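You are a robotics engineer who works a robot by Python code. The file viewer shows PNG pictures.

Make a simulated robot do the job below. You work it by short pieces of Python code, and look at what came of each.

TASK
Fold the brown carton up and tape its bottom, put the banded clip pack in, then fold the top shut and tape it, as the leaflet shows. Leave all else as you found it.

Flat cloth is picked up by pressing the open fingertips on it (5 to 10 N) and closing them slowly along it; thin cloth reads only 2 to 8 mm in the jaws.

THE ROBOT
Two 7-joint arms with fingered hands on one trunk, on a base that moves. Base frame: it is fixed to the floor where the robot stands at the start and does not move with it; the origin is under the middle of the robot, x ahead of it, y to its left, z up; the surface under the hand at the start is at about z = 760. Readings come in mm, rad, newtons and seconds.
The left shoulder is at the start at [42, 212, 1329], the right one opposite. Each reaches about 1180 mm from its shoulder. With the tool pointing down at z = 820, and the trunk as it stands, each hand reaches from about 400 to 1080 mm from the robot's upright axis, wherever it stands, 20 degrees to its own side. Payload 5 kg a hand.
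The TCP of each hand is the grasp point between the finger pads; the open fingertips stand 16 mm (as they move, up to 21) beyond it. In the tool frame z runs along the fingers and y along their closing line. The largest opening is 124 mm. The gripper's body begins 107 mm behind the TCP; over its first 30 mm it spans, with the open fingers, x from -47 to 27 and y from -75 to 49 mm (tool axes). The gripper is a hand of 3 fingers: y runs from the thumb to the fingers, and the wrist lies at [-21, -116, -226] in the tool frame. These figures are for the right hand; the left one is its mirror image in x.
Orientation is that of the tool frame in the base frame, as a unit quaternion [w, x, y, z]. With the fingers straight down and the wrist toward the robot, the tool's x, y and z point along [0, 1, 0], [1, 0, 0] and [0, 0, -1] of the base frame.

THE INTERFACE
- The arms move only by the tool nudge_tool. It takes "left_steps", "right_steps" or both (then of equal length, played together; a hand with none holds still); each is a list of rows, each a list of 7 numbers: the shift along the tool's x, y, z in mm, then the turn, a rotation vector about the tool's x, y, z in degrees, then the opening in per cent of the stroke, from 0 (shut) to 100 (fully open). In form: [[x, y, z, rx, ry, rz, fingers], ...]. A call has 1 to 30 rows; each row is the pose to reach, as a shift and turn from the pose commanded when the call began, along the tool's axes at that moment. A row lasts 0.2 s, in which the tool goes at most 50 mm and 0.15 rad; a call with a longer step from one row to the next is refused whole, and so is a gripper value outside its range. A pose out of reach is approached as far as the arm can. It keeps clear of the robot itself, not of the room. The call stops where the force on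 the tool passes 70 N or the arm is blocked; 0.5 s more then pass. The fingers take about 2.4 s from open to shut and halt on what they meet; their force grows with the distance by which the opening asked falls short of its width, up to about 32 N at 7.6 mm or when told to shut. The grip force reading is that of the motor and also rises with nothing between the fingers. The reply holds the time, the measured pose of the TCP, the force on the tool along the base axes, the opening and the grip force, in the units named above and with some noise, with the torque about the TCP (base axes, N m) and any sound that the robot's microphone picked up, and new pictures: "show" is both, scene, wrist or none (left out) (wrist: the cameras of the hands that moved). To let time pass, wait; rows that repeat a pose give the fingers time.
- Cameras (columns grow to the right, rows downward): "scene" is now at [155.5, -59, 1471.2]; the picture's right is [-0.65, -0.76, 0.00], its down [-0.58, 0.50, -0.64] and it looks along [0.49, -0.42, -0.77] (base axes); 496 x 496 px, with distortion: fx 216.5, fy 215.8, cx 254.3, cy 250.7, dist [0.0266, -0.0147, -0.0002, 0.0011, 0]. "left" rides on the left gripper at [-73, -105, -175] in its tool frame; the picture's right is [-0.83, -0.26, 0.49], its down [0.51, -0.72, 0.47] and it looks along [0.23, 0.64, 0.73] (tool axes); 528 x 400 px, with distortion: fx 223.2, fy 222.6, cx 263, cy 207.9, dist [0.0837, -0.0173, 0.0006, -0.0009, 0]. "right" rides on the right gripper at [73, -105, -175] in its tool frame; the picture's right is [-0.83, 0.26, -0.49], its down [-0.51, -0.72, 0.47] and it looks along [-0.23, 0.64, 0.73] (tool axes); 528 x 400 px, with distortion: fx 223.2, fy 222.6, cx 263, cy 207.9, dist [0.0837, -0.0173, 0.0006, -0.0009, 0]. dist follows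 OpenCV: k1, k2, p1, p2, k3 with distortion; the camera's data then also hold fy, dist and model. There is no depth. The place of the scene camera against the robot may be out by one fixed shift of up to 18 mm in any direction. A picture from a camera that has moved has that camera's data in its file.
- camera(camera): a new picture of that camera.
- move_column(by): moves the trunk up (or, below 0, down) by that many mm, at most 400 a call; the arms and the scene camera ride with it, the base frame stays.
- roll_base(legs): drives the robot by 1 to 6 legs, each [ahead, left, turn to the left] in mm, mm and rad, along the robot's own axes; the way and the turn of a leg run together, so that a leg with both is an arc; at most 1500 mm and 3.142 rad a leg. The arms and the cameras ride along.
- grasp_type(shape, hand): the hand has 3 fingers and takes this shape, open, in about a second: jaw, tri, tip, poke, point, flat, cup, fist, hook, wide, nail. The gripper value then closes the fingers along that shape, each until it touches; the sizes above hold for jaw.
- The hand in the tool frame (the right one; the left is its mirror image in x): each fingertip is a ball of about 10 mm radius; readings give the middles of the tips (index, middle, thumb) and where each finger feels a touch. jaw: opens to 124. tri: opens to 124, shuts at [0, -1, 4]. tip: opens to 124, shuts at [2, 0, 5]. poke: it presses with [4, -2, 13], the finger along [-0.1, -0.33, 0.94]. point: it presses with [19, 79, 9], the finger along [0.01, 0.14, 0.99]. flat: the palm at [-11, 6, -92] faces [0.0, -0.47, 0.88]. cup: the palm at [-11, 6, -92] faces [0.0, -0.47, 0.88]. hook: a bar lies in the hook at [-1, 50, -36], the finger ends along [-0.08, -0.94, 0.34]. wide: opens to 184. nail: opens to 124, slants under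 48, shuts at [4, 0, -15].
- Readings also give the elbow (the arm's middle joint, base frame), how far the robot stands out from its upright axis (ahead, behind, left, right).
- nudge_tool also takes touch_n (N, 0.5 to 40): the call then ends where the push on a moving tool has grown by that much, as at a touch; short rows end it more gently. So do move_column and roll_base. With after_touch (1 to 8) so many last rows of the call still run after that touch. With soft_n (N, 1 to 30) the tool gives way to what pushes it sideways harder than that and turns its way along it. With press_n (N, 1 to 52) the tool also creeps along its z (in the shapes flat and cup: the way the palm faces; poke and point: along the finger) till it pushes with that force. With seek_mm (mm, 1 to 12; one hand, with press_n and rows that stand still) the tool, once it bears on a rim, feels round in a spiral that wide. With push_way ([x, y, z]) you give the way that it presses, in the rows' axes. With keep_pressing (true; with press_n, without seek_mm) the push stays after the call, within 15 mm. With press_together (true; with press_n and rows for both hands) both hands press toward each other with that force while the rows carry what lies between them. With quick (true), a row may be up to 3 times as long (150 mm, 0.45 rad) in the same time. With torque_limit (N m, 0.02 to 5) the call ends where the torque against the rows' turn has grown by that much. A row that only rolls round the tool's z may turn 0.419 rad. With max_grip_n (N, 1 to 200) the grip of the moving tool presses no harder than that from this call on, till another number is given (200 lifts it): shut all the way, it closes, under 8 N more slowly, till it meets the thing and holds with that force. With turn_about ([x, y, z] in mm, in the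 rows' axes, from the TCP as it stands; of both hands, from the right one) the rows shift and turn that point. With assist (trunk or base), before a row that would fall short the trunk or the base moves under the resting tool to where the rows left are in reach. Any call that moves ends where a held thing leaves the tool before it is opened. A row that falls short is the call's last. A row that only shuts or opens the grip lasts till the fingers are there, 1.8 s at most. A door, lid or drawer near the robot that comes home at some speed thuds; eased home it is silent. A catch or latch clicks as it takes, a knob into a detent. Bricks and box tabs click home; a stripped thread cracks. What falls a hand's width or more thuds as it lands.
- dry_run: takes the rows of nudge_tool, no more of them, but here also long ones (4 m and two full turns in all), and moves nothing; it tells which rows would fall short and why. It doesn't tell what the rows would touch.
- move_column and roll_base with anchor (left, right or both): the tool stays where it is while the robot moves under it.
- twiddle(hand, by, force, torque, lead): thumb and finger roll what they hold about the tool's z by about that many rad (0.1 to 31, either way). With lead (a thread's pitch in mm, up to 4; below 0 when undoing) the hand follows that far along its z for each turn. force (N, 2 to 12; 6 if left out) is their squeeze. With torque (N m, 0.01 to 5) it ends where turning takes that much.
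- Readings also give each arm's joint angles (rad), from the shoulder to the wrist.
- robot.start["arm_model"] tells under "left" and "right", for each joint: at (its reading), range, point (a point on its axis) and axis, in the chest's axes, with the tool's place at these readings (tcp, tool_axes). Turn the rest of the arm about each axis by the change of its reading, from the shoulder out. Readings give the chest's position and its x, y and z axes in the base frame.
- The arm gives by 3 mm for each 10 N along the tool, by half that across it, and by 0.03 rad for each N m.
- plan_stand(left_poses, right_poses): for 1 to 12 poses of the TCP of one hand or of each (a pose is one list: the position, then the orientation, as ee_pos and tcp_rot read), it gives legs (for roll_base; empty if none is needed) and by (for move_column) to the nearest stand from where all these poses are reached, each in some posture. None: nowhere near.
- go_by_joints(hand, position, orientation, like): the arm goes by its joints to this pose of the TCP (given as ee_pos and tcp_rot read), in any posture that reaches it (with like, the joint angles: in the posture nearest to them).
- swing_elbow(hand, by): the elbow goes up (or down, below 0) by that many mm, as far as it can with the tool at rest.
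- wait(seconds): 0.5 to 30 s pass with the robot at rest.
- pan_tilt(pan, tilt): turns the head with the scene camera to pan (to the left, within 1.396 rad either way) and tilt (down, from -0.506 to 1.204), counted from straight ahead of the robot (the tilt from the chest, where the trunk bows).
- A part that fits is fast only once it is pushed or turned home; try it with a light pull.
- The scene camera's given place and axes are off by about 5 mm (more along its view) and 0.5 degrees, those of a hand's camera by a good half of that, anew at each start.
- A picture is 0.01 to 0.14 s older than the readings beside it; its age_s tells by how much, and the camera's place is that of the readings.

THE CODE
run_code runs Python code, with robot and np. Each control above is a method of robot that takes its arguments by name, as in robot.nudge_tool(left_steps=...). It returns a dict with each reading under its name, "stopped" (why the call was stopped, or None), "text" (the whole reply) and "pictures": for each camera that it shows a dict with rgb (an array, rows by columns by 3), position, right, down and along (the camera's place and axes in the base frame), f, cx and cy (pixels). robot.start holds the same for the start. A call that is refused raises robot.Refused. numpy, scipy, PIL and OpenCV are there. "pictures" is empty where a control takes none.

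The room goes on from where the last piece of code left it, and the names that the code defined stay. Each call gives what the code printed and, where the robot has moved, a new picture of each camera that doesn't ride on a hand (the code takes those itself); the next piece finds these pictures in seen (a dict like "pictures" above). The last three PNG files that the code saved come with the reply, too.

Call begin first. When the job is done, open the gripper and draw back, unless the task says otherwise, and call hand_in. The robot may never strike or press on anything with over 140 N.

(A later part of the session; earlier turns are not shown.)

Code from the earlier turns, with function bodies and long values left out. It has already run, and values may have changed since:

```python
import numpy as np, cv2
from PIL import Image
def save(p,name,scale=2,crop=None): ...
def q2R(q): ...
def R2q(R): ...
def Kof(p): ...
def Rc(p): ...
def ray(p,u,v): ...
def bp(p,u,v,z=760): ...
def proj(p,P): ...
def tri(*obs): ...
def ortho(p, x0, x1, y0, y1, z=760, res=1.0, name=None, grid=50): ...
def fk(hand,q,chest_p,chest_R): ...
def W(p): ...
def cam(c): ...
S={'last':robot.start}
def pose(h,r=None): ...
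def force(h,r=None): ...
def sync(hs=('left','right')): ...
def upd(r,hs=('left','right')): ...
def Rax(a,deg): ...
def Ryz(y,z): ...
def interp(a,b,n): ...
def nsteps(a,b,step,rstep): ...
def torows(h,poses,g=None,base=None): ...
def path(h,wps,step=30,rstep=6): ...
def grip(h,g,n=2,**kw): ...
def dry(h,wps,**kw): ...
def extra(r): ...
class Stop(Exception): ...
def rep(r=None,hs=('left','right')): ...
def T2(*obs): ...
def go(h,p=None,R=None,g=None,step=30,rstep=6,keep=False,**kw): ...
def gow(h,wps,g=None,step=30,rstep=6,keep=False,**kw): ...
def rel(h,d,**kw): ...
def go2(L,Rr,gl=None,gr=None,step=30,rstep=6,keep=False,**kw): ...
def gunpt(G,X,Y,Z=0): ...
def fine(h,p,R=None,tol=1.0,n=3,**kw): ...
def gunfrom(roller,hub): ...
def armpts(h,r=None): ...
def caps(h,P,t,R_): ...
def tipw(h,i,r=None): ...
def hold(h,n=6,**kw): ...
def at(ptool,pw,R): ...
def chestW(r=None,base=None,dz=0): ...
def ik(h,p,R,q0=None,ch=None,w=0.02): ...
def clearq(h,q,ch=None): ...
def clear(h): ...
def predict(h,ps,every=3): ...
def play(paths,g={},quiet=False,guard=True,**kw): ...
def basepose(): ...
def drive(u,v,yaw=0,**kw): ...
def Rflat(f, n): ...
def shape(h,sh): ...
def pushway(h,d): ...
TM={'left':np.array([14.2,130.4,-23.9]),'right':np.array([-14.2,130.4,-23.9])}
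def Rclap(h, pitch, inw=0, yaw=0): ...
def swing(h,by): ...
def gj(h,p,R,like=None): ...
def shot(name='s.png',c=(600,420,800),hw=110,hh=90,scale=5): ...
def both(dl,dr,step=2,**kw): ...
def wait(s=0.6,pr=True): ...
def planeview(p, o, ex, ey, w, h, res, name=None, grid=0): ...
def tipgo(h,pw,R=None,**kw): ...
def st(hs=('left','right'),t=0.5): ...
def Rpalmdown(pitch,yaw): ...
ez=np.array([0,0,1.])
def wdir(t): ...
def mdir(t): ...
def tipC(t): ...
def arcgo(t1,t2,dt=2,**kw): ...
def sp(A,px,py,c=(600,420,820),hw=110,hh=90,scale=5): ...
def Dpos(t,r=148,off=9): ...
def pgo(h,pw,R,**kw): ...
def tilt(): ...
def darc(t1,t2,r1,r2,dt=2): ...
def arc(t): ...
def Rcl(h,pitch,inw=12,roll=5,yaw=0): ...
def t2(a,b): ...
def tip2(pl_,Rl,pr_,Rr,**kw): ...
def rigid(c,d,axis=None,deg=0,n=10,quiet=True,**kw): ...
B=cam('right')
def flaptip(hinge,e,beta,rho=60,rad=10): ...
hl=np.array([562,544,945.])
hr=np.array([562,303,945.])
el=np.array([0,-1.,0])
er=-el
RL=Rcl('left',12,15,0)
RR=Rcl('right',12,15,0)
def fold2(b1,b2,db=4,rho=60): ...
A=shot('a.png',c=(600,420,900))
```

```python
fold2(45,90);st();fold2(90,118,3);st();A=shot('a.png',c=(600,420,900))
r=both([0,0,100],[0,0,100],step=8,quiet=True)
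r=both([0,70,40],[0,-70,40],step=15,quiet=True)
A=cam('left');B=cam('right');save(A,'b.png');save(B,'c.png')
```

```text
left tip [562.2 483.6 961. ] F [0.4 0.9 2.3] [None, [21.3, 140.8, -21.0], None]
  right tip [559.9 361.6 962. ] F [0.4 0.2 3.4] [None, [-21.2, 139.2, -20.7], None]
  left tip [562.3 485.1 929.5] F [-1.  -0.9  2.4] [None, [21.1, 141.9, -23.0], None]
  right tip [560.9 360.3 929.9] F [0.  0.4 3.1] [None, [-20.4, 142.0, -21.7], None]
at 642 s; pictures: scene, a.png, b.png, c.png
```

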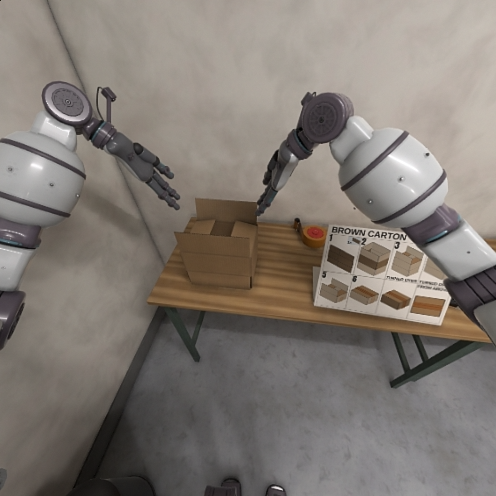

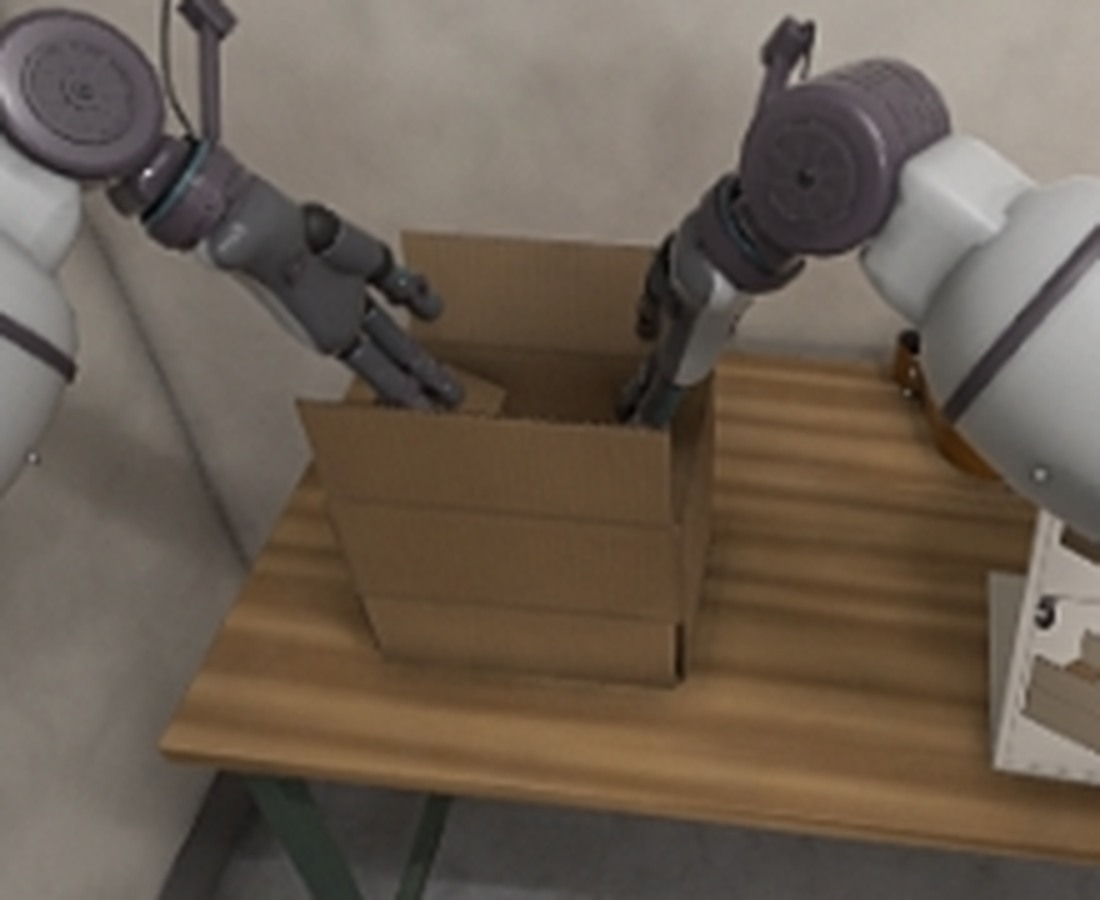

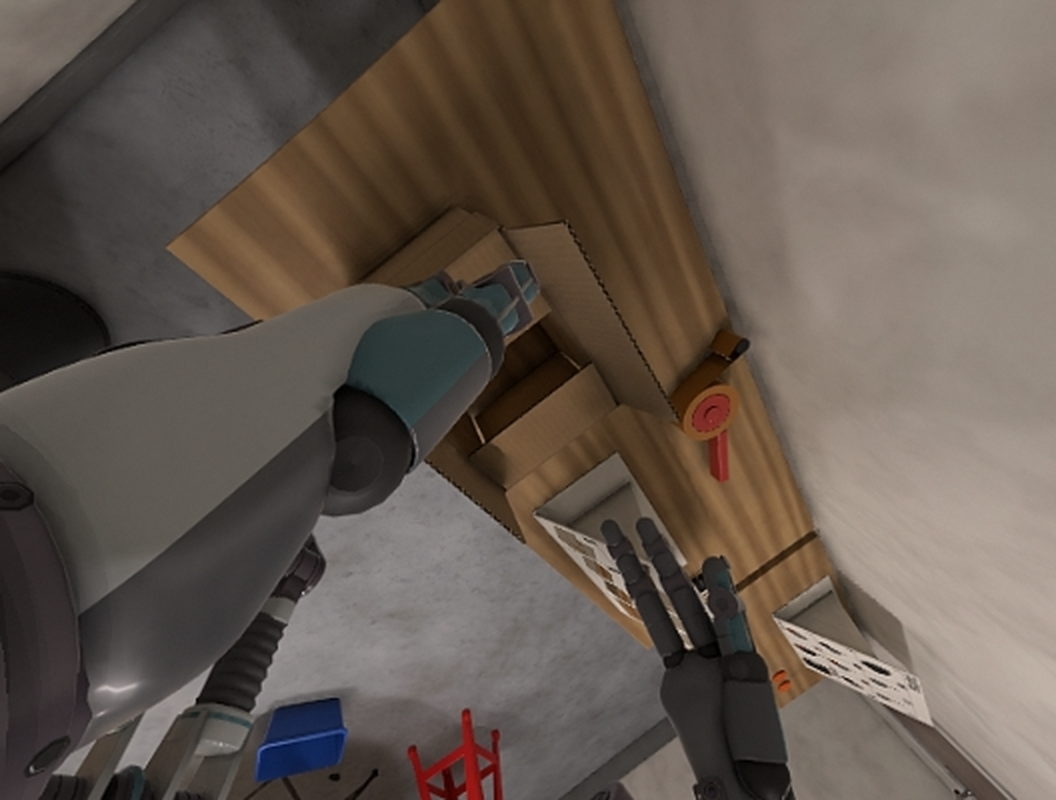

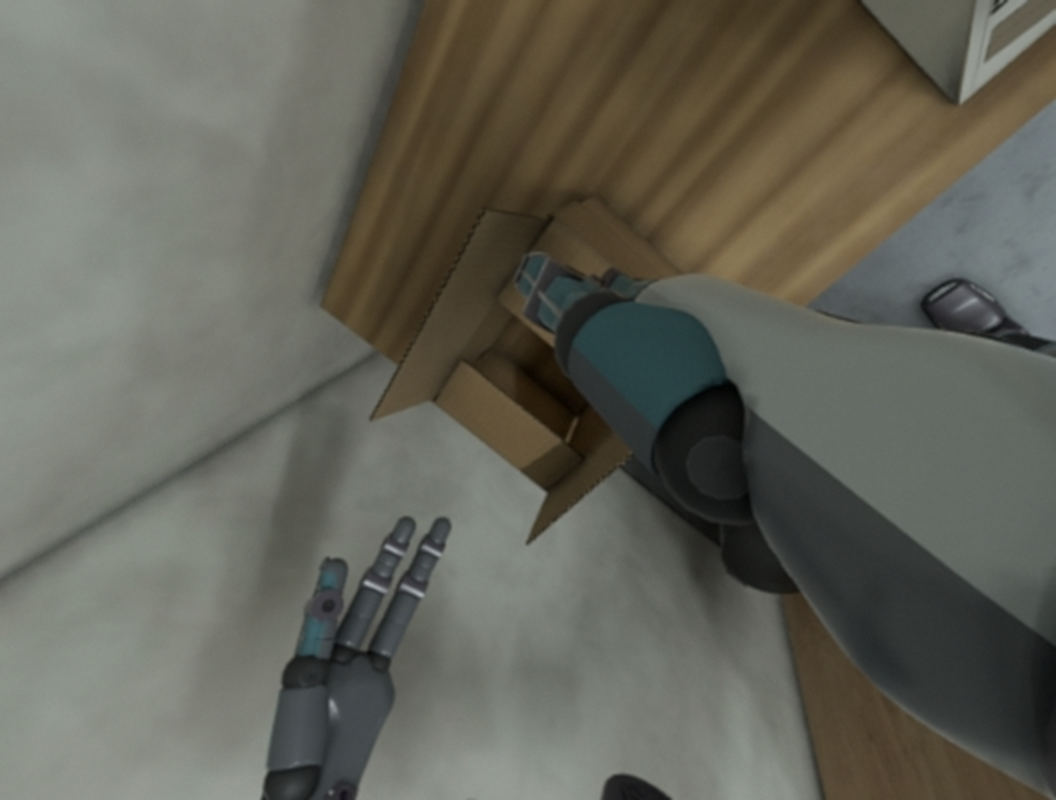

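```python
t2((551,311),(462,360));t2((591,362),(499,298));t2((499,228),(437,402));t2((616,403),(552,219))
def gunR(phi,alpha,gam=0):
    # pull direction d, gun axes, and right-hand tool axes (thumb on the +Y side)
    ph=np.radians(phi);a=np.radians(alpha)
    d=np.array([-np.cos(ph),np.sin(ph),0]);Z=np.array([np.sin(ph),np.cos(ph),0])
    X=np.cos(a)*d+np.sin(a)*ez;Y=np.cross(Z,X)
    g=np.radians(gam);ty=-Y*np.cos(g)+X*np.sin(g)
    return X,Y,Z,Ryz(ty,Z),d
def seq(phi,gam,c,top,base,yaw,dz):
    cp,C=chestW(base=base,dz=dz);C=C@Rax('z',yaw).T;ch=(cp,C)
    q=np.array([1.3,0.6,-1.3,1.6,0.5,-0.8,0.3]);out=[]
    for s,z,al in((0,60,60),(-135,-50,85),(-135,12,85),(-60,12,70),(0,12,45),(135,12,30),(135,-50,30),(135,-50,70)):
        X,Y,Z,R_,d=gunR(phi,al,gam);o=np.r_[c,top+z]+s*d
        q,e,ea=ik('right',o+103.6*X+61.7*Y-10*Z,R_,q,ch);cl=clearq('right',q,ch);out.append((e,ea,cl['leaf'],cl['table'],abs(q[5]),q[3],q.copy()))
    return out
for phi in(0,20,40):
  for gam in(-25,0,25):
    o=seq(phi,gam,[560,470],950,(-150,225),0,0)
    print(phi,gam,'err',round(max(x[0] for x in o),1),'leaf',min(x[2] for x in o),'q6',round(max(x[4] for x in o),2),'q4',round(min(x[5] for x in o),2),o[1][6].round(2),o[6][6].round(2))
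```

```text
[647.6 457.9 960.2] [2.4, 2.4]
[652.2 380.7 955. ] [1.5, 1.5]
[650.3 540.  939.9] [0.2, 0.2]
[653.  300.8 937.6] [2.0, 2.0]
0 -25 err 28.4 leaf 95 q6 1.62 q4 0.16 [ 1.62 -0.13 -1.68  0.16 -0.33  1.56 -0.75] [ 1.65  0.54 -1.8   2.02 -1.75  0.44 -0.08]
0 0 err 41.6 leaf 71 q6 1.67 q4 0.16 [ 1.58 -0.12 -1.62  0.16 -0.19  1.62 -0.39] [ 1.72  0.5  -1.87  1.9  -0.87  0.49 -0.52]
0 25 err 48.6 leaf 49 q6 1.86 q4 0.16 [ 1.53 -0.11 -1.53  0.16 -0.03  1.63 -0.01] [ 1.54  0.5  -1.67  1.76 -0.65  0.78 -0.43]
20 -25 err 0.1 leaf 34 q6 1.19 q4 0.7 [ 1.64  0.19 -1.74  0.7  -0.2   1.19 -0.65] [ 2.22 -0.01 -2.41  2.06 -0.28 -0.53 -0.76]
20 0 err 0.4 leaf 11 q6 1.56 q4 0.25 [ 1.55 -0.01 -1.59  0.25 -0.12  1.56 -0.38] [ 1.42  0.42 -1.58  1.98 -2.01  0.54  0.62]
20 25 err 7.5 leaf -7 q6 1.62 q4 0.16 [ 1.49 -0.05 -1.47  0.16  0.    1.62 -0.07] [ 1.68  0.4  -1.89  1.88 -0.56  0.19 -0.31]
40 -25 err 0.0 leaf 25 q6 0.78 q4 1.32 [ 1.73  0.49 -1.89  1.32  0.04  0.56 -0.71] [ 2.2  -0.21 -2.32  1.95  0.2  -0.78 -0.82]
40 0 err 0.0 leaf -26 q6 0.78 q4 1.19 [ 1.53  0.48 -1.63  1.19  0.05  0.78 -0.46] [ 2.01  0.02 -2.19  1.93 -0.03 -0.56 -0.62]
40 25 err 0.0 leaf -55 q6 0.92 q4 1.09 [ 1.36  0.44 -1.42  1.09  0.11  0.92 -0.24] [ 1.72  0.22 -1.95  1.88 -0.19 -0.31 -0.49]
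at 642 s; pictures: none, as the robot has not moved
```

```python
hl=np.array([562,542,942.]);hr=np.array([562,302,942.])
r=tip2(flaptip(hl,el,90,rad=70),RL,flaptip(hr,er,90,rad=70),RR,step=20,quiet=True)
r=tip2(flaptip(hl,el,80,rad=16),RL,flaptip(hr,er,80,rad=16),RR,step=10,quiet=True)
fold2(80,134,3);st(t=1.5)
fold2(134,90,6);r=both([0,0,80],[0,0,80],step=10,quiet=True)
r=both([0,70,25],[0,-70,25],step=15,quiet=True)
A=cam('left');B=cam('right');save(np.hstack([A['rgb'][80:300,180:400],B['rgb'][80:300,150:370]]),'b.png',3)
res=[]
for base in((-100,225),(-30,225),(-60,300)):
 for yaw in(0,15):
  for c in((520,500),(520,560)):
   for phi in(0,15):
    o=seq(phi,-10,c,862,base,yaw,0)
    print(base,yaw,c,phi,'err',round(max(x[0] for x in o),1),'leaf',min(x[2] for x in o),'q6',round(max(x[4] for x in o),2),'q4',round(min(x[5] for x in o),2),round(max(x[5] for x in o),2))
```

```text
left tip [563.8 488.9 908.1] F [ 0.1 -1.9  1.3] [None, [20.8, 142.7, -23.2], None]
  right tip [561.9 354.1 909.5] F [0.5 1.7 2.5] [None, [-21.3, 136.2, -32.8], None]
(-100, 225) 0 (520, 500) 0 err 17.9 leaf 49 q6 1.71 q4 0.16 2.09
(-100, 225) 0 (520, 500) 15 err 0.1 leaf -20 q6 1.28 q4 0.69 2.12
(-100, 225) 0 (520, 560) 0 err 24.6 leaf 83 q6 1.61 q4 0.16 2.01
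(-100, 225) 0 (520, 560) 15 err 0.1 leaf 33 q6 1.29 q4 0.55 2.02
(-100, 225) 15 (520, 500) 0 err 0.2 leaf 38 q6 1.64 q4 0.36 2.21
(-100, 225) 15 (520, 500) 15 err 0.0 leaf -40 q6 1.11 q4 1.01 2.23
(-100, 225) 15 (520, 560) 0 err 4.9 leaf 63 q6 1.65 q4 0.16 2.13
(-100, 225) 15 (520, 560) 15 err 0.0 leaf -6 q6 1.08 q4 0.93 2.13
(-30, 225) 0 (520, 500) 0 err 0.1 leaf 32 q6 1.54 q4 0.52 2.22
(-30, 225) 0 (520, 500) 15 err 0.0 leaf -43 q6 1.06 q4 1.07 2.23
(-30, 225) 0 (520, 560) 0 err 1.3 leaf 57 q6 1.64 q4 0.19 2.13
(-30, 225) 0 (520, 560) 15 err 0.0 leaf -16 q6 1.03 q4 0.99 2.13
(-30, 225) 15 (520, 500) 0 err 0.0 leaf 12 q6 1.32 q4 0.92 2.33
(-30, 225) 15 (520, 500) 15 err 0.1 leaf -27 q6 0.94 q4 1.29 2.33
(-30, 225) 15 (520, 560) 0 err 0.0 leaf 39 q6 1.32 q4 0.8 2.24
(-30, 225) 15 (520, 560) 15 err 0.1 leaf -20 q6 0.94 q4 1.23 2.22
(-60, 300) 0 (520, 500) 0 err 0.2 leaf 45 q6 1.69 q4 0.39 2.25
(-60, 300) 0 (520, 500) 15 err 0.0 leaf -33 q6 1.19 q4 1.0 2.29
(-60, 300) 0 (520, 560) 0 err 2.9 leaf 70 q6 1.73 q4 0.17 2.19
(-60, 300) 0 (520, 560) 15 err 0.0 leaf 6 q6 1.15 q4 0.95 2.21
(-60, 300) 15 (520, 500) 0 err 0.0 leaf 22 q6 1.45 q4 0.86 2.36
(-60, 300) 15 (520, 500) 15 err 0.0 leaf -37 q6 1.07 q4 1.23 2.4
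(-60, 300) 15 (520, 560) 0 err 0.0 leaf 61 q6 1.43 q4 0.77 2.3
(-60, 300) 15 (520, 560) 15 err 0.0 leaf -11 q6 1.02 q4 1.19 2.31
at 656 s; pictures: scene, b.png
```

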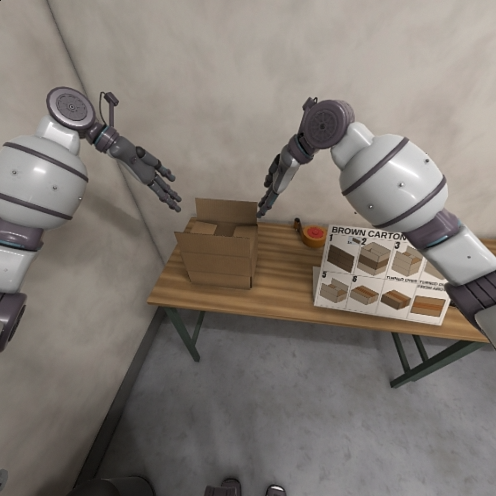

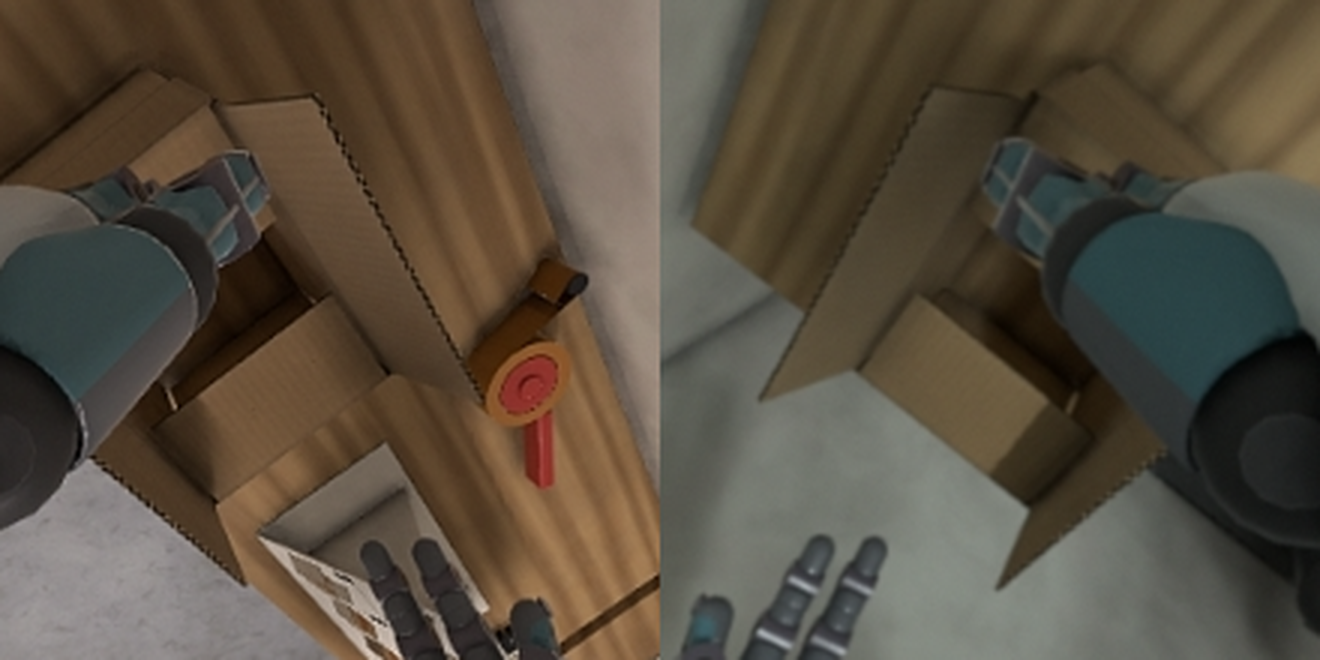

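```python
def gunL(hd,alpha,gam=0):
    h=np.radians(hd);a=np.radians(alpha)
    d=np.array([np.cos(h),np.sin(h),0]);Z=np.array([np.sin(h),-np.cos(h),0])
    X=np.cos(a)*d+np.sin(a)*ez;Y=np.cross(Z,X)
    g=np.radians(gam);ty=-Y*np.cos(g)+X*np.sin(g)
    return X,Y,Z,Ryz(ty,Z),d
def chs(base,yaw,dz=0):
    cp,C=chestW(base=base,dz=dz);return (cp,C@Rax('z',yaw).T)
def seqL(hd,gam,c,top,base,yaw,dz=0):
    ch=chs(base,yaw,dz)
    q=np.array([0.3,0.7,0.1,2.0,1.5,-0.8,0.8]);out=[]
    for s,z,al in((-135,80,85),(-135,-50,85),(-135,12,85),(-60,12,70),(0,12,45),(135,12,30),(135,-50,30),(135,-50,70)):
        X,Y,Z,R_,d=gunL(hd,al,gam);o=np.r_[c,top+z]+s*d
        q,e,ea=ik('left',o+103.6*X+61.7*Y-10*Z,R_,q,ch);cl=clearq('left',q,ch);out.append((e,ea,cl['lwall'],cl['table'],abs(q[5]),q[3],q.copy(),(o+291*X+27*Y)[0]))
    return out
for base in((-200,225),(-200,150)):
 for hd in(20,35,50):
  for c in((540,380),):
   for top in(950,862):
    o=seqL(hd,0,c,top,base,0)
    print(base,hd,c,top,'err',round(max(x[0] for x in o),1),'lw',min(x[2] for x in o),'q6',round(max(x[4] for x in o),2),'q4',round(min(x[5] for x in o),2),round(max(x[5] for x in o),2),'handle u',round(max(x[7] for x in o)),o[1][6].round(1),o[6][6].round(1))
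```

```text
(-200, 225) 20 (540, 380) 950 err 0.0 lw 264 q6 1.37 q4 1.24 2.42 handle u 891 [ 0.   0.2 -0.   2.2  1.1 -0.6  0.9] [ 0.9  0.3  0.   1.2  1.  -1.3  1.5]
(-200, 225) 20 (540, 380) 862 err 0.0 lw 267 q6 1.29 q4 1.1 2.29 handle u 891 [-0.   0.2 -0.   2.1  1.4 -0.5  0.5] [ 0.9  0.2  0.1  1.1  1.  -1.2  1.4]
(-200, 225) 35 (540, 380) 950 err 0.0 lw 277 q6 1.47 q4 1.48 2.46 handle u 846 [-0.  -0.1 -0.1  2.3  0.6 -0.5  1. ] [ 0.9  0.   0.4  1.5  0.7 -1.4  1.6]
(-200, 225) 35 (540, 380) 862 err 0.0 lw 277 q6 1.32 q4 1.36 2.33 handle u 846 [-0.  -0.  -0.1  2.1  0.8 -0.3  0.8] [ 0.8  0.1  0.3  1.4  0.7 -1.2  1.5]
(-200, 225) 50 (540, 380) 950 err 0.0 lw 289 q6 1.43 q4 1.69 2.39 handle u 780 [-0.  -0.3 -0.2  2.2 -0.1 -0.4  1.4] [ 0.7 -0.1  0.4  1.7  0.5 -1.3  1.8]
(-200, 225) 50 (540, 380) 862 err 0.0 lw 289 q6 1.26 q4 1.58 2.27 handle u 780 [-0.  -0.3 -0.1  2.   0.  -0.2  1.3] [ 0.7 -0.   0.4  1.6  0.5 -1.2  1.7]
(-200, 150) 20 (540, 380) 950 err 0.0 lw 268 q6 1.35 q4 1.14 2.38 handle u 891 [ 0.   0.3  0.1  2.2  1.3 -0.6  0.7] [ 1.   0.4  0.   1.1  1.2 -1.3  1.5]
(-200, 150) 20 (540, 380) 862 err 0.0 lw 270 q6 1.27 q4 0.99 2.26 handle u 891 [-0.   0.2  0.1  2.   1.5 -0.6  0.4] [ 1.   0.4  0.   1.   1.2 -1.2  1.3]
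(-200, 150) 35 (540, 380) 950 err 0.0 lw 277 q6 1.42 q4 1.39 2.46 handle u 846 [-0.   0.   0.   2.3  0.8 -0.6  1. ] [ 0.9  0.2  0.3  1.4  0.8 -1.3  1.6]
(-200, 150) 35 (540, 380) 862 err 0.0 lw 277 q6 1.28 q4 1.26 2.33 handle u 846 [-0.   0.1 -0.   2.1  1.  -0.3  0.8] [ 0.8  0.2  0.3  1.3  0.9 -1.2  1.5]
(-200, 150) 50 (540, 380) 950 err 0.0 lw 289 q6 1.46 q4 1.61 2.44 handle u 780 [ 0.  -0.2 -0.   2.2  0.2 -0.5  1.2] [ 0.8  0.   0.5  1.6  0.5 -1.4  1.7]
(-200, 150) 50 (540, 380) 862 err 0.0 lw 289 q6 1.31 q4 1.5 2.31 handle u 780 [-0.  -0.2 -0.   2.1  0.4 -0.3  1.1] [ 0.7  0.   0.5  1.5  0.6 -1.2  1.6]
at 656 s; pictures: none, as the robot has not moved
```

```python
def sidegrip(c,nrm_deg,half,z,pitch,gap=0):
    # nrm_deg: heading of the outward normal of the wall that the left hand takes
    yaw=nrm_deg-90;n=np.array([np.cos(np.radians(nrm_deg)),np.sin(np.radians(nrm_deg)),0]);fw=Rax('z',yaw)@[1,0,0]
    out={}
    for h,s in(('left',1),('right',-1)):
        R_=Rcl(h,pitch,12,5,yaw);t=np.array([[-15.9,118.6,-30.3],[14.2,130.4,-23.9]])*[s,1,1]
        out[h]=(at(t.mean(0),np.r_[c[:2],z]+s*n*(half+8.5+gap),R_),R_)
    return out
for pitch in(15,40):
  q={h:S['last'][h+'_joint angles'] for h in('left','right')}
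  for nd in(90,70,50,30):
    G_=sidegrip([560,410],nd,122,896,pitch)
    for h in G_:
        q[h],e,ea=ik(h,*G_[h],q[h]);print(pitch,nd,h,round(e,1),round(ea,1),q[h].round(2),clearq(h,q[h]))
```

```text
15 90 left 0.0 0.0 [ 0.78  0.76 -0.28  1.7   1.42 -1.53  1.78] {'leaf': 492, 'wall': 342, 'lwall': 137, 'table': 247, 'elbow': array([  59.,  763., 1032.])}
15 90 right 0.0 0.0 [ 1.15  0.52 -0.96  1.79  1.18 -1.21  2.39] {'leaf': 143, 'wall': 342, 'lwall': 691, 'table': 247, 'elbow': array([ 214., -192., 1061.])}
15 70 left 0.0 0.0 [ 1.    0.67 -0.39  1.39  1.48 -1.75  1.39] {'leaf': 493, 'wall': 273, 'lwall': 170, 'table': 247, 'elbow': array([ 136.,  730., 1058.])}
15 70 right 0.0 0.0 [ 1.04  0.46 -0.94  1.97  0.79 -1.3   2.88] {'leaf': 197, 'wall': 411, 'lwall': 662, 'table': 247, 'elbow': array([ 191., -168., 1019.])}
15 50 left 0.0 0.0 [ 1.23  0.55 -0.53  1.04  1.44 -1.93  0.98] {'leaf': 478, 'wall': 212, 'lwall': 220, 'table': 247, 'elbow': array([ 217.,  680., 1104.])}
15 50 right 0.0 0.0 [ 0.74  0.12 -0.7   2.04  0.26 -1.62  2.96] {'leaf': 257, 'wall': 473, 'lwall': 615, 'table': 247, 'elbow': array([106., -14., 910.])}
15 30 left 0.0 0.0 [ 1.52  0.42 -0.96  0.6   1.56 -1.97  0.52] {'leaf': 449, 'wall': 140, 'lwall': 277, 'table': 247, 'elbow': array([ 295.,  615., 1195.])}
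15 30 right 0.0 0.0 [ 0.55 -0.25 -0.62  1.98 -0.3  -1.68  2.96] {'leaf': 319, 'wall': 502, 'lwall': 555, 'table': 247, 'elbow': array([ 14., 154., 892.])}
40 90 left 0.0 0.0 [ 0.44  0.72 -0.06  1.91  1.28 -1.19  1.5 ] {'leaf': 497, 'wall': 433, 'lwall': 146, 'table': 211, 'elbow': array([-52., 754., 977.])}
40 90 right 0.0 0.0 [ 0.97  0.6  -1.    2.01  0.68 -0.96  2.4 ] {'leaf': 163, 'wall': 433, 'lwall': 691, 'table': 211, 'elbow': array([ 150., -224., 1018.])}
40 70 left 0.0 0.0 [ 0.68  0.69 -0.13  1.6   1.51 -1.45  1.08] {'leaf': 515, 'wall': 364, 'lwall': 159, 'table': 211, 'elbow': array([ 34., 741., 996.])}
40 70 right 0.0 0.0 [ 0.83  0.41 -0.97  2.1   0.2  -1.27  2.78] {'leaf': 231, 'wall': 488, 'lwall': 641, 'table': 211, 'elbow': array([ 123., -146.,  952.])}
40 50 left 0.0 0.0 [ 0.96  0.6  -0.27  1.21  1.55 -1.73  0.71] {'leaf': 515, 'wall': 291, 'lwall': 166, 'table': 211, 'elbow': array([ 137.,  707., 1036.])}
40 50 right 0.0 0.0 [ 0.73  0.16 -0.99  2.05 -0.2  -1.56  2.96] {'leaf': 296, 'wall': 523, 'lwall': 576, 'table': 211, 'elbow': array([ 95., -26., 905.])}
40 30 left 0.0 0.0 [ 1.28  0.46 -0.45  0.71  1.46 -1.95  0.28] {'leaf': 497, 'wall': 193, 'lwall': 198, 'table': 211, 'elbow': array([ 245.,  644., 1114.])}
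40 30 right 0.0 0.0 [ 0.55 -0.2  -0.87  1.85 -0.69 -1.64  2.96] {'leaf': 366, 'wall': 533, 'lwall': 465, 'table': 211, 'elbow': array([ 10., 142., 887.])}
at 656 s; pictures: none, as the robot has not moved
```

```python
def togrip(G_,**kw): return go2(G_['left'],G_['right'],**kw)
def squeeze(nd,target=7.0):
    n=np.array([np.cos(np.radians(nd)),np.sin(np.radians(nd)),0])
    for i in range(8):
        r=wait(0.5,False);f=(force('left')@n-force('right')@n)/2
        if f>target-1.3: break
        dd=min(4,max(1.5,(target-f)*0.7));both(-dd*n,dd*n,step=2,quiet=True)
    st();return n
def setdown(c,drop,nmax=6):
    rigid(c,[0,0,-drop],n=max(2,int(drop/4)));c=c+[0,0,-drop]
    for i in range(nmax):
        r=wait(0.5,False);fz=force('left')[2]+force('right')[2];print('  z',c[2],'fz',round(fz,1))
        if fz>0.8: break
        rigid(c,[0,0,-2],n=2);c=c+[0,0,-2]
    return c
c=np.array([566,422.5,896.])
togrip(sidegrip(c,90,122,1000,18,35),step=20,quiet=True)
togrip(sidegrip(c,90,122,896,18,25),step=15,quiet=True)
togrip(sidegrip(c,90,122,896,18,4),step=5,quiet=True)
n=squeeze(90)
rigid(c,[0,0,14],n=4);c=c+[0,0,14]
rigid(c,[4,-22,0],'z',-26,n=14);c=c+[4,-22,0];st();rep()
c=setdown(c,11)
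n=Rax('z',-26)@n
both(25*n,-25*n,step=4,quiet=True);A=shot(c=(600,420,860))
```

```text
left tip [553.8 554.9 885.4] F [-0.1  7.8  0.4] [[-17.3, 118.7, -25.5], [14.2, 130.0, -17.3], None]
  right tip [553.7 292.9 883.4] F [ 0.1 -7.9 -0.4] [[16.7, 114.4, -21.4], [-14.2, 128.1, -15.8], None]
  left tip [616.6 525.  901.1] F [ 5.   9.  -0.6] [[-17.2, 115.9, -23.2], [14.2, 129.5, -16.2], None]
  right tip [500.5 291.  896.6] F [-4.7 -8.4  0.8] [[15.9, 115.5, -23.1], [-14.4, 129.2, -16.6], None]
L p [ 564.   480.2 1015.6] y [ 0.42  0.13 -0.9 ] z [-0.4  -0.86 -0.31] F [ 5.   9.  -0.6] T [ 0.85 -0.43  0.37] w 118.8 g 0.0 q [ 1.07  0.64 -0.43  1.32  1.47 -1.77  1.28]
R p [ 503.   360.6 1012.7] y [ 0.16 -0.41 -0.9 ] z [ 0.44  0.84 -0.31] F [-4.7 -8.4  0.8] T [-0.86  0.49 -0.38] w 0.1 g 0.1 q [ 0.96  0.36 -0.85  2.    0.61 -1.46  2.93]
  >> left_touch: [[-17.2, 115.9, -23.2], [14.2, 129.5, -16.2], -] | right_touch: [[15.9, 115.5, -23.1], [-14.4, 129.2, -16.6], -]
  z 899.0 fz -2.2
  z 897.0 fz 0.4
  z 895.0 fz 2.5
at 679 s; pictures: scene, s.png
```

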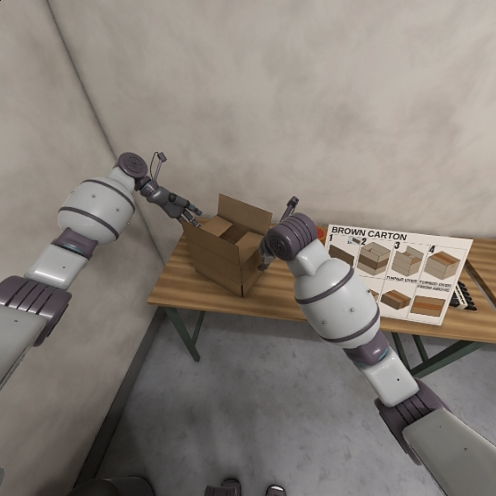

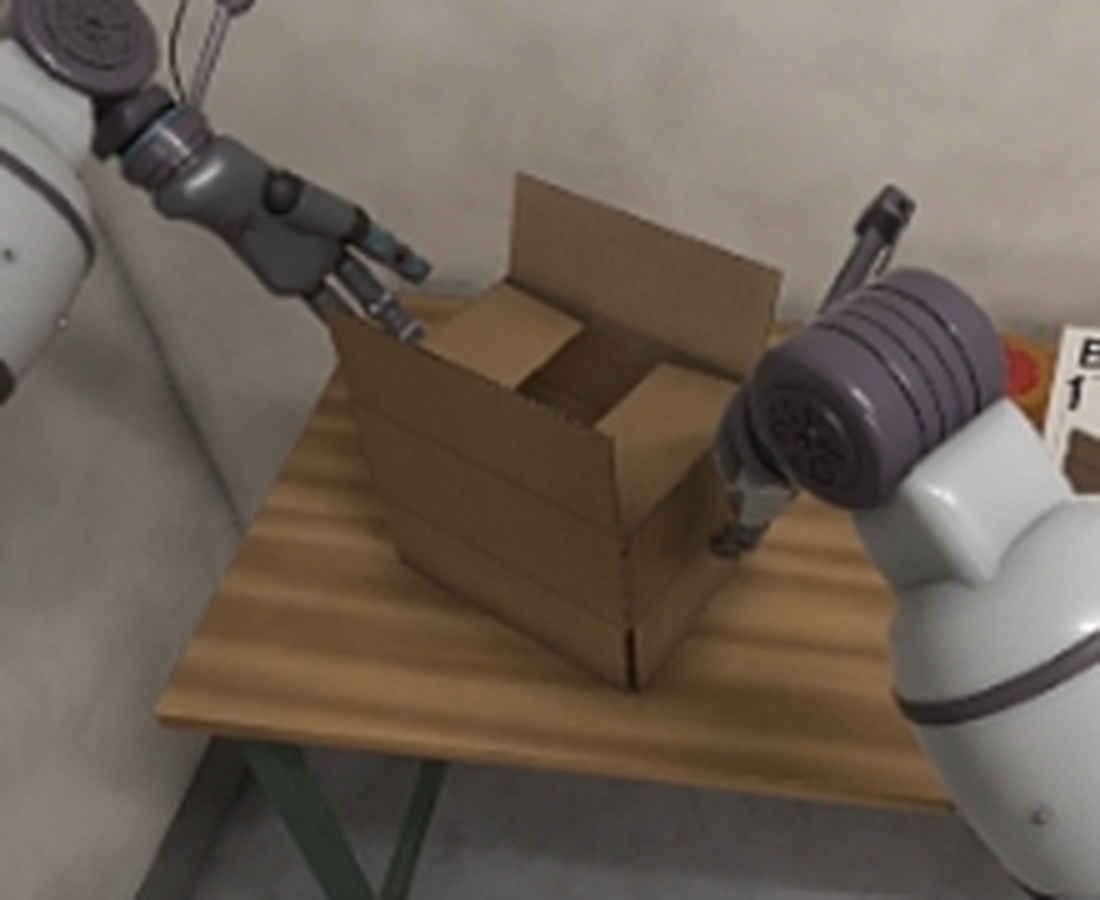

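```python
both([0,0,170],[0,0,170],step=20,quiet=True)
r=tip2([520,500,1110],Rcl('left',30,15,0,10),[600,280,1110],Rcl('right',30,15,0,10),step=25)
ch=chs((-150,150),25)
for h in('left','right'):
    q,e,ea=ik(h,*pose(h),None,ch);print(h,q.round(2),e,clearq(h,q,ch))
r=drive(-150,150,25,anchor='both');rep();print(clear('left'),clear('right'))
r=robot.pan_tilt(pan=-0.05,tilt=0.7)
```

```text
L p [ 482.9  439.4 1224. ] y [ 0.44  0.31 -0.84] z [ 0.29 -0.94 -0.2 ] F [-0.3  0.9  0.5] T [ 0.02 -0.01  0.01] w 118.9 g 0.1 q [ 0.94  1.04 -0.35  2.12  1.46 -1.24  2.3 ]
R p [ 542.6  322.2 1223. ] y [ 0.52 -0.14 -0.84] z [-0.05  0.98 -0.19] F [-0.2  1.2 -1.6] T [-0.01 -0.    0.04] w 0.0 g 0.0 q [ 1.13  0.28 -0.45  1.85  1.11 -1.6   2.14]
   clearance left {'leaf': 518, 'wall': 449, 'lwall': 51, 'table': 455, 'elbow': array([  37.,  849., 1149.])}
left [ 1.24  0.6  -0.63  1.86  1.47 -1.4   2.05] 0.008909369310827094 {'leaf': 517, 'wall': 449, 'lwall': 170, 'table': 454, 'elbow': array([  -2.,  730., 1114.])}
right [ 0.91  0.52 -0.14  2.12  1.03 -1.66  2.36] 0.006742699552362553 {'leaf': 149, 'wall': 345, 'lwall': 714, 'table': 185, 'elbow': array([ 327., -123., 1010.])}
base [-144.  152.] 23.9 None ['stops so far: 6, the hardest at 83 N']
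L p [ 485.6  431.1 1225.9] y [ 0.44  0.31 -0.84] z [ 0.28 -0.94 -0.2 ] F [-0.4  0.2 -1. ] T [-0.01 -0.   -0.02] w 118.9 g 0.0 q [ 1.23  0.61 -0.63  1.87  1.46 -1.4   2.08]
R p [ 544.2  313.8 1220.5] y [ 0.52 -0.14 -0.84] z [-0.05  0.98 -0.19] F [-0.4 -0.2 -0.4] T [ 0.   -0.02  0.  ] w 0.0 g 0.2 q [ 0.92  0.56 -0.18  2.11  1.07 -1.62  2.36]
{'leaf': 509, 'wall': 444, 'lwall': 161, 'table': 455, 'elbow': array([   9.,  739., 1113.])} {'leaf': 156, 'wall': 344, 'lwall': 723, 'table': 223, 'elbow': array([ 323., -142., 1019.])}
at 691 s; pictures: scene
```

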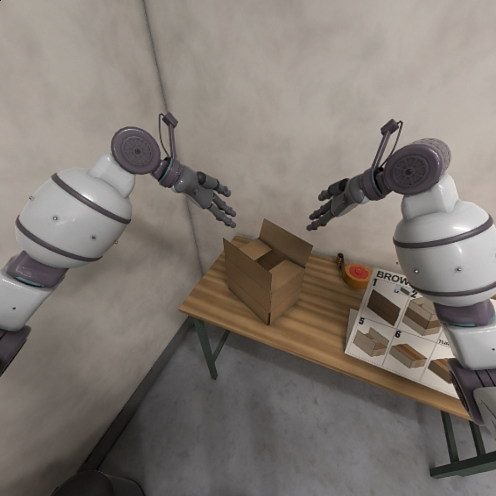

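```python
def axes(hd): 
    h=np.radians(hd);return np.array([np.cos(h),np.sin(h),0]),np.array([-np.sin(h),np.cos(h),0])
def boxlines(c,hd,z0,z1,fl=None,L=122.5,Wd=87.3):
    d,l=axes(hd);c=np.r_[c[:2],0];out=[]
    cs=[c+a*L*d+b*Wd*l for a,b in((1,1),(1,-1),(-1,-1),(-1,1))]
    for i in range(4):
        for z in(z0,z1): out.append((cs[i]+z*ez,cs[(i+1)%4]+z*ez))
        out.append((cs[i]+z0*ez,cs[i]+z1*ez))
    if fl is not None:
        for s,b in zip((1,-1),fl):
            e=c+s*(Wd-1.5)*l+z1*ez+85*(np.cos(np.radians(b))*ez-s*np.sin(np.radians(b))*l);out.append((e-117.5*d,e+117.5*d))
    return out
def overlay(p,lines,scale=2,col=(0,255,0),crop=None):
    im=cv2.resize(p['rgb'],None,fx=scale,fy=scale,interpolation=cv2.INTER_CUBIC);ov=im.copy()
    for a,b in lines:
        P=np.array([a+(b-a)*t for t in np.linspace(0,1,12)]);C=(P-p['position'])@Rc(p).T;ok=(C[:,2]>5)&(np.hypot(C[:,0],C[:,1])<1.75*C[:,2])
        if ok.sum()>1: cv2.polylines(ov,[((proj(p,P[ok])+.5)*scale*16).astype(np.int32)],False,col,1,cv2.LINE_AA,4)
    im=cv2.addWeighted(im,0.45,ov,0.55,0)
    if crop: im=im[int(crop[1]*scale):int(crop[3]*scale),int(crop[0]*scale):int(crop[2]*scale)]
    return im
def ovsave(p,lines,name,scale=2,crop=None): Image.fromarray(overlay(p,lines,scale,crop=crop)).save(name)
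A=cam('left');B=cam('right');ln=boxlines([570,400],64,843,945,(0,-20))
ovsave(A,ln,'a.png',3,(130,50,430,330));ovsave(B,ln,'b.png',3,(100,50,400,330))
```

```text
at 691 s; pictures: a.png, b.png
```

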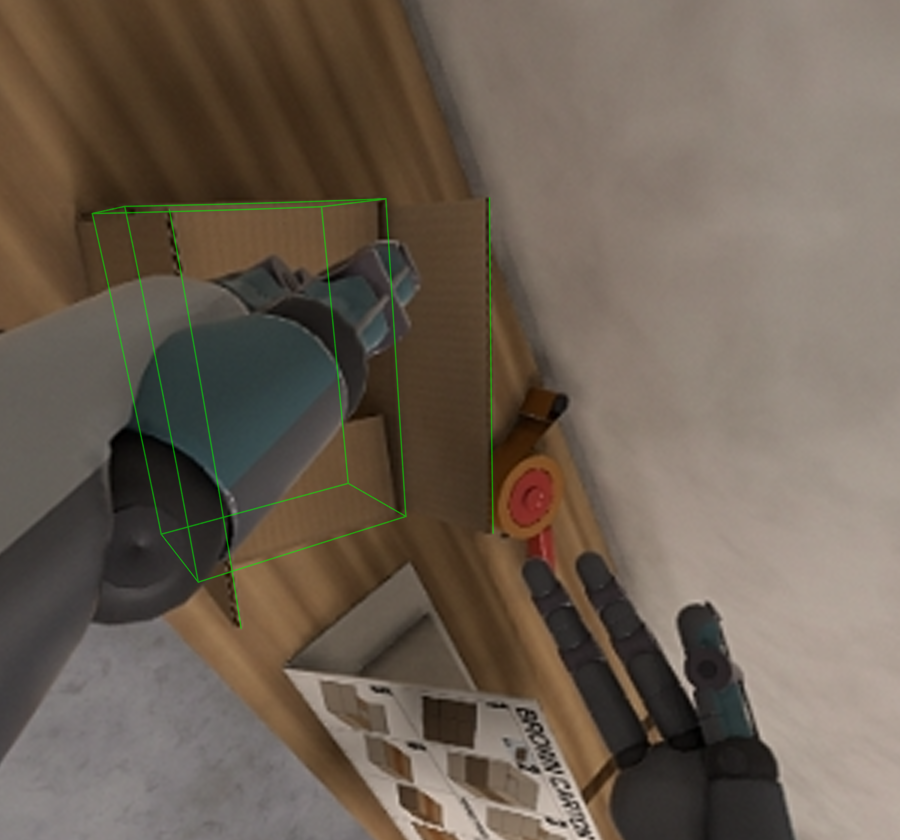

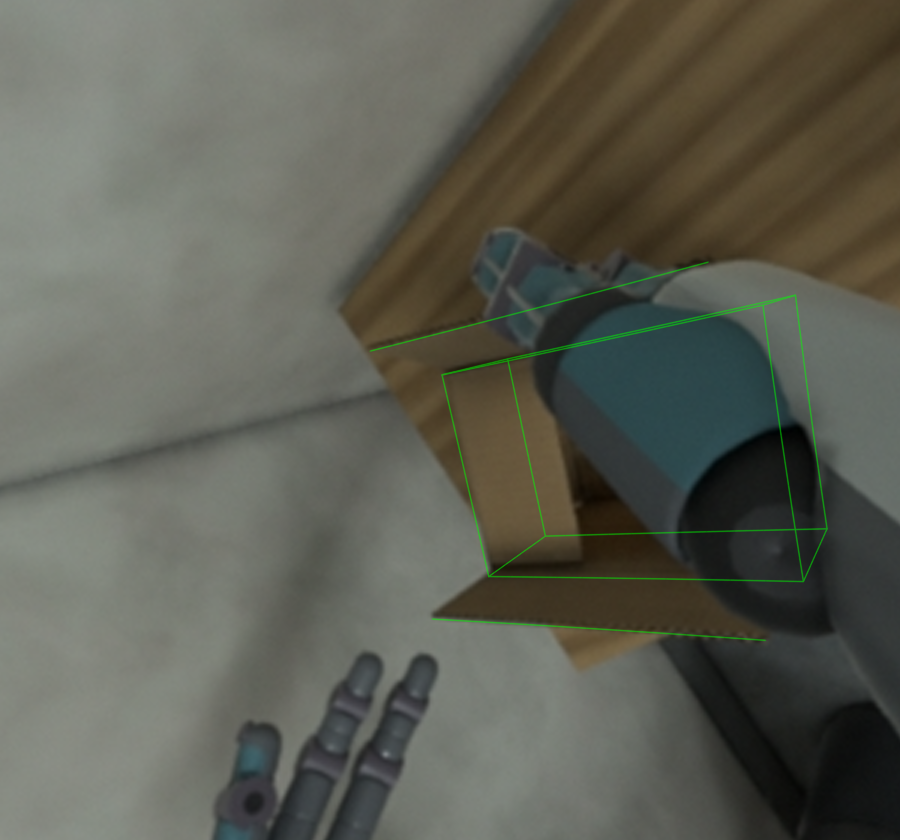

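```python
c=np.array([570,400,0.]);HD=64;d,l=axes(HD)
hl=c+85.8*l+945*ez;hr=c-85.8*l+945*ez;el=-l;er=l
RL=Rcl('left',22,22,0,52);RR=Rcl('right',22,24,0,52)
r=tip2(flaptip(hl,el,0,rad=35)+70*ez,RL,flaptip(hr,er,-20,rad=40)+90*ez,RR,step=20);print(clear('left'),clear('right'))
r=tip2(flaptip(hl,el,0,62,rad=25),RL,flaptip(hr,er,-20,62,rad=25),RR,step=10,quiet=True)
fine('left',at(TM['left'],flaptip(hl,el,0,62,rad=15),RL),RL,tol=1.5);fine('right',at(TM['right'],flaptip(hr,er,-20,62,rad=16),RR),RR,tol=1.5)
def fold3(l1,l2,r1,r2,n,rho=62):
    rad=lambda b: np.interp(b,[0,90],[10,14])
    return play({'left':[(at(TM['left'],flaptip(hl,el,b,rho,rad(b)),RL),RL) for b in np.linspace(l1,l2,n)],'right':[(at(TM['right'],flaptip(hr,er,b,rho,rad(b)),RR),RR) for b in np.linspace(r1,r2,n)]},quiet=True)
fold3(0,12,-20,8,14);st();fold3(12,35,8,35,10);st();A=shot('a.png',c=(570,400,900))
```

```text
L p [ 469.3  403.1 1196.4] y [ 0.15  0.36 -0.92] z [ 0.81 -0.58 -0.09] F [-0.7  0.1 -0.2] T [ 0.04  0.03 -0.01] w 118.9 g 0.1 q [ 1.03  0.52 -0.6   2.23  0.82 -1.47  2.96]
R p [ 652.2  329.3 1201.3] y [ 0.28  0.25 -0.93] z [-0.77  0.63 -0.06] F [0.6 0.6 0.2] T [-0.02  0.01 -0.01] w 0.0 g 0.1 q [ 1.37  0.51 -0.48  1.11  1.7  -1.84  1.42]
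{'leaf': 455, 'wall': 516, 'lwall': 213, 'table': 417, 'elbow': array([  -8.,  687., 1031.])} {'leaf': 126, 'wall': 97, 'lwall': 680, 'table': 330, 'elbow': array([ 422.,  -65., 1155.])}
L p [ 488.1  394.8 1129.3] y [ 0.14  0.36 -0.92] z [ 0.81 -0.58 -0.1 ] F [-0.7 -0.1 -0.9] T [-0.04 -0.03 -0.02] w 118.9 g 0.1 q [ 0.81  0.31 -0.46  2.17  0.64 -1.52  2.72]
R p [ 632.1  338.3 1120.9] y [ 0.29  0.24 -0.93] z [-0.77  0.64 -0.07] F [-0.1  0.1  0.3] T [-0.    0.01  0.01] w 0.0 g 0.0 q [ 1.25  0.51 -0.48  1.17  1.67 -1.76  1.38]
  left tip [ 491.4  436.1 1006. ] F [-3.6  2.2 -0.7] [None, [14.0, 131.5, -16.2], None]
  right tip [ 649.8  358.8 1004.9] F [ 3.1 -2.3 -0.2] [None, [-16.8, 129.8, -15.9], None]
  left tip [ 508.5  432.7 1000.4] F [-7.8  3.6 -0.5] [None, [16.4, 134.9, -17.7], None]
  right tip [ 629.   367.4 1000.9] F [ 6.7 -5.  -0.7] [None, [-16.6, 133.1, -17.3], None]
at 706 s; pictures: scene, a.png
```

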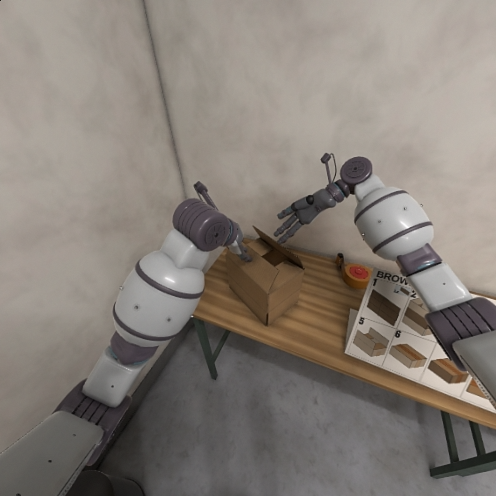

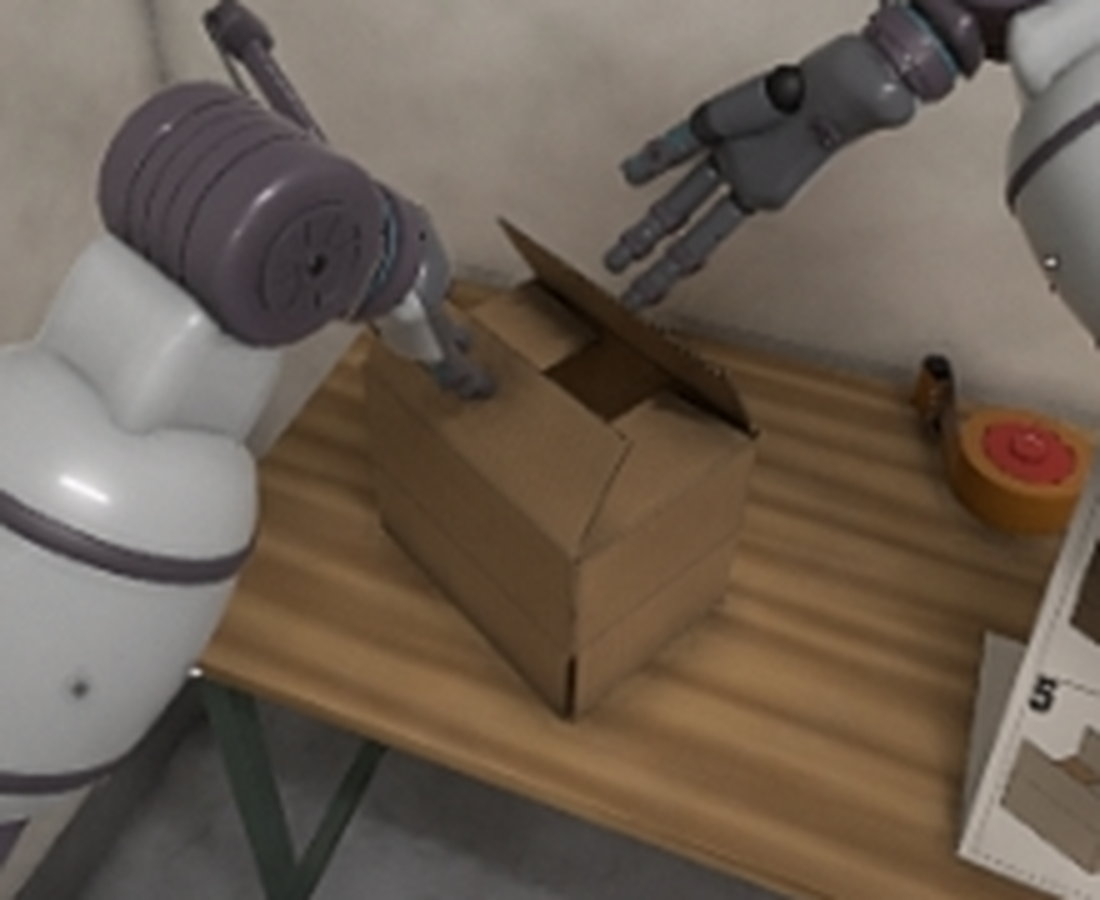

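```python
fold3(35,65,35,65,10);st();fold3(65,88,65,88,10);st();A=shot('a.png',c=(570,400,900))
for i in range(3):
    both([0,0,-3],[0,0,-3],quiet=True);st()
A=shot('b.png',c=(570,400,900))
```

```text
left tip [536.9 417.8 985.3] F [-1.7  1.6  4.5] [None, [21.0, 142.1, -21.6], None]
  right tip [600.2 381.6 985.6] F [ 3.  -1.3  6.3] [None, [-20.8, 138.4, -17.6], None]
   clearance right {'leaf': 54, 'wall': 208, 'lwall': 629, 'table': 231, 'elbow': array([ 364.,  -95., 1056.])}
  left tip [546.8 411.2 963.4] F [-0.7 -0.3  3.6] [None, [20.4, 141.9, -23.8], None]
  right tip [592.7 385.7 961.3] F [ 0.8 -1.1  7. ] [None, [-21.4, 143.2, -22.8], None]
   clearance right {'leaf': 53, 'wall': 208, 'lwall': 629, 'table': 230, 'elbow': array([ 364.,  -96., 1055.])}
  left tip [545.9 411.1 958.9] F [-0.6 -0.6  4.6] [None, [22.0, 141.9, -23.0], None]
  right tip [591.6 387.6 959.8] F [ 1.1 -1.8 10.1] [None, [-21.3, 138.8, -18.8], None]
   clearance right {'leaf': 55, 'wall': 211, 'lwall': 627, 'table': 231, 'elbow': array([ 362.,  -94., 1056.])}
  left tip [546.1 410.  960.3] F [-0.3 -1.2  6.7] [None, [20.2, 139.8, -19.9], None]
  right tip [589.3 389.1 959.8] F [-1.3 -2.3 15.9] [None, [-19.9, 139.9, -21.0], None]
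   clearance right {'leaf': 55, 'wall': 213, 'lwall': 629, 'table': 230, 'elbow': array([ 360.,  -97., 1055.])}
  left tip [546.9 409.9 960.3] F [ 1.5 -1.9 12.3] [None, [20.2, 139.9, -19.3], None]
  right tip [594.6 387.4 960.1] F [-2.7 -0.7 15.9] [None, [-19.3, 139.0, -22.2], None]
at 716 s; pictures: scene, a.png, b.png
```

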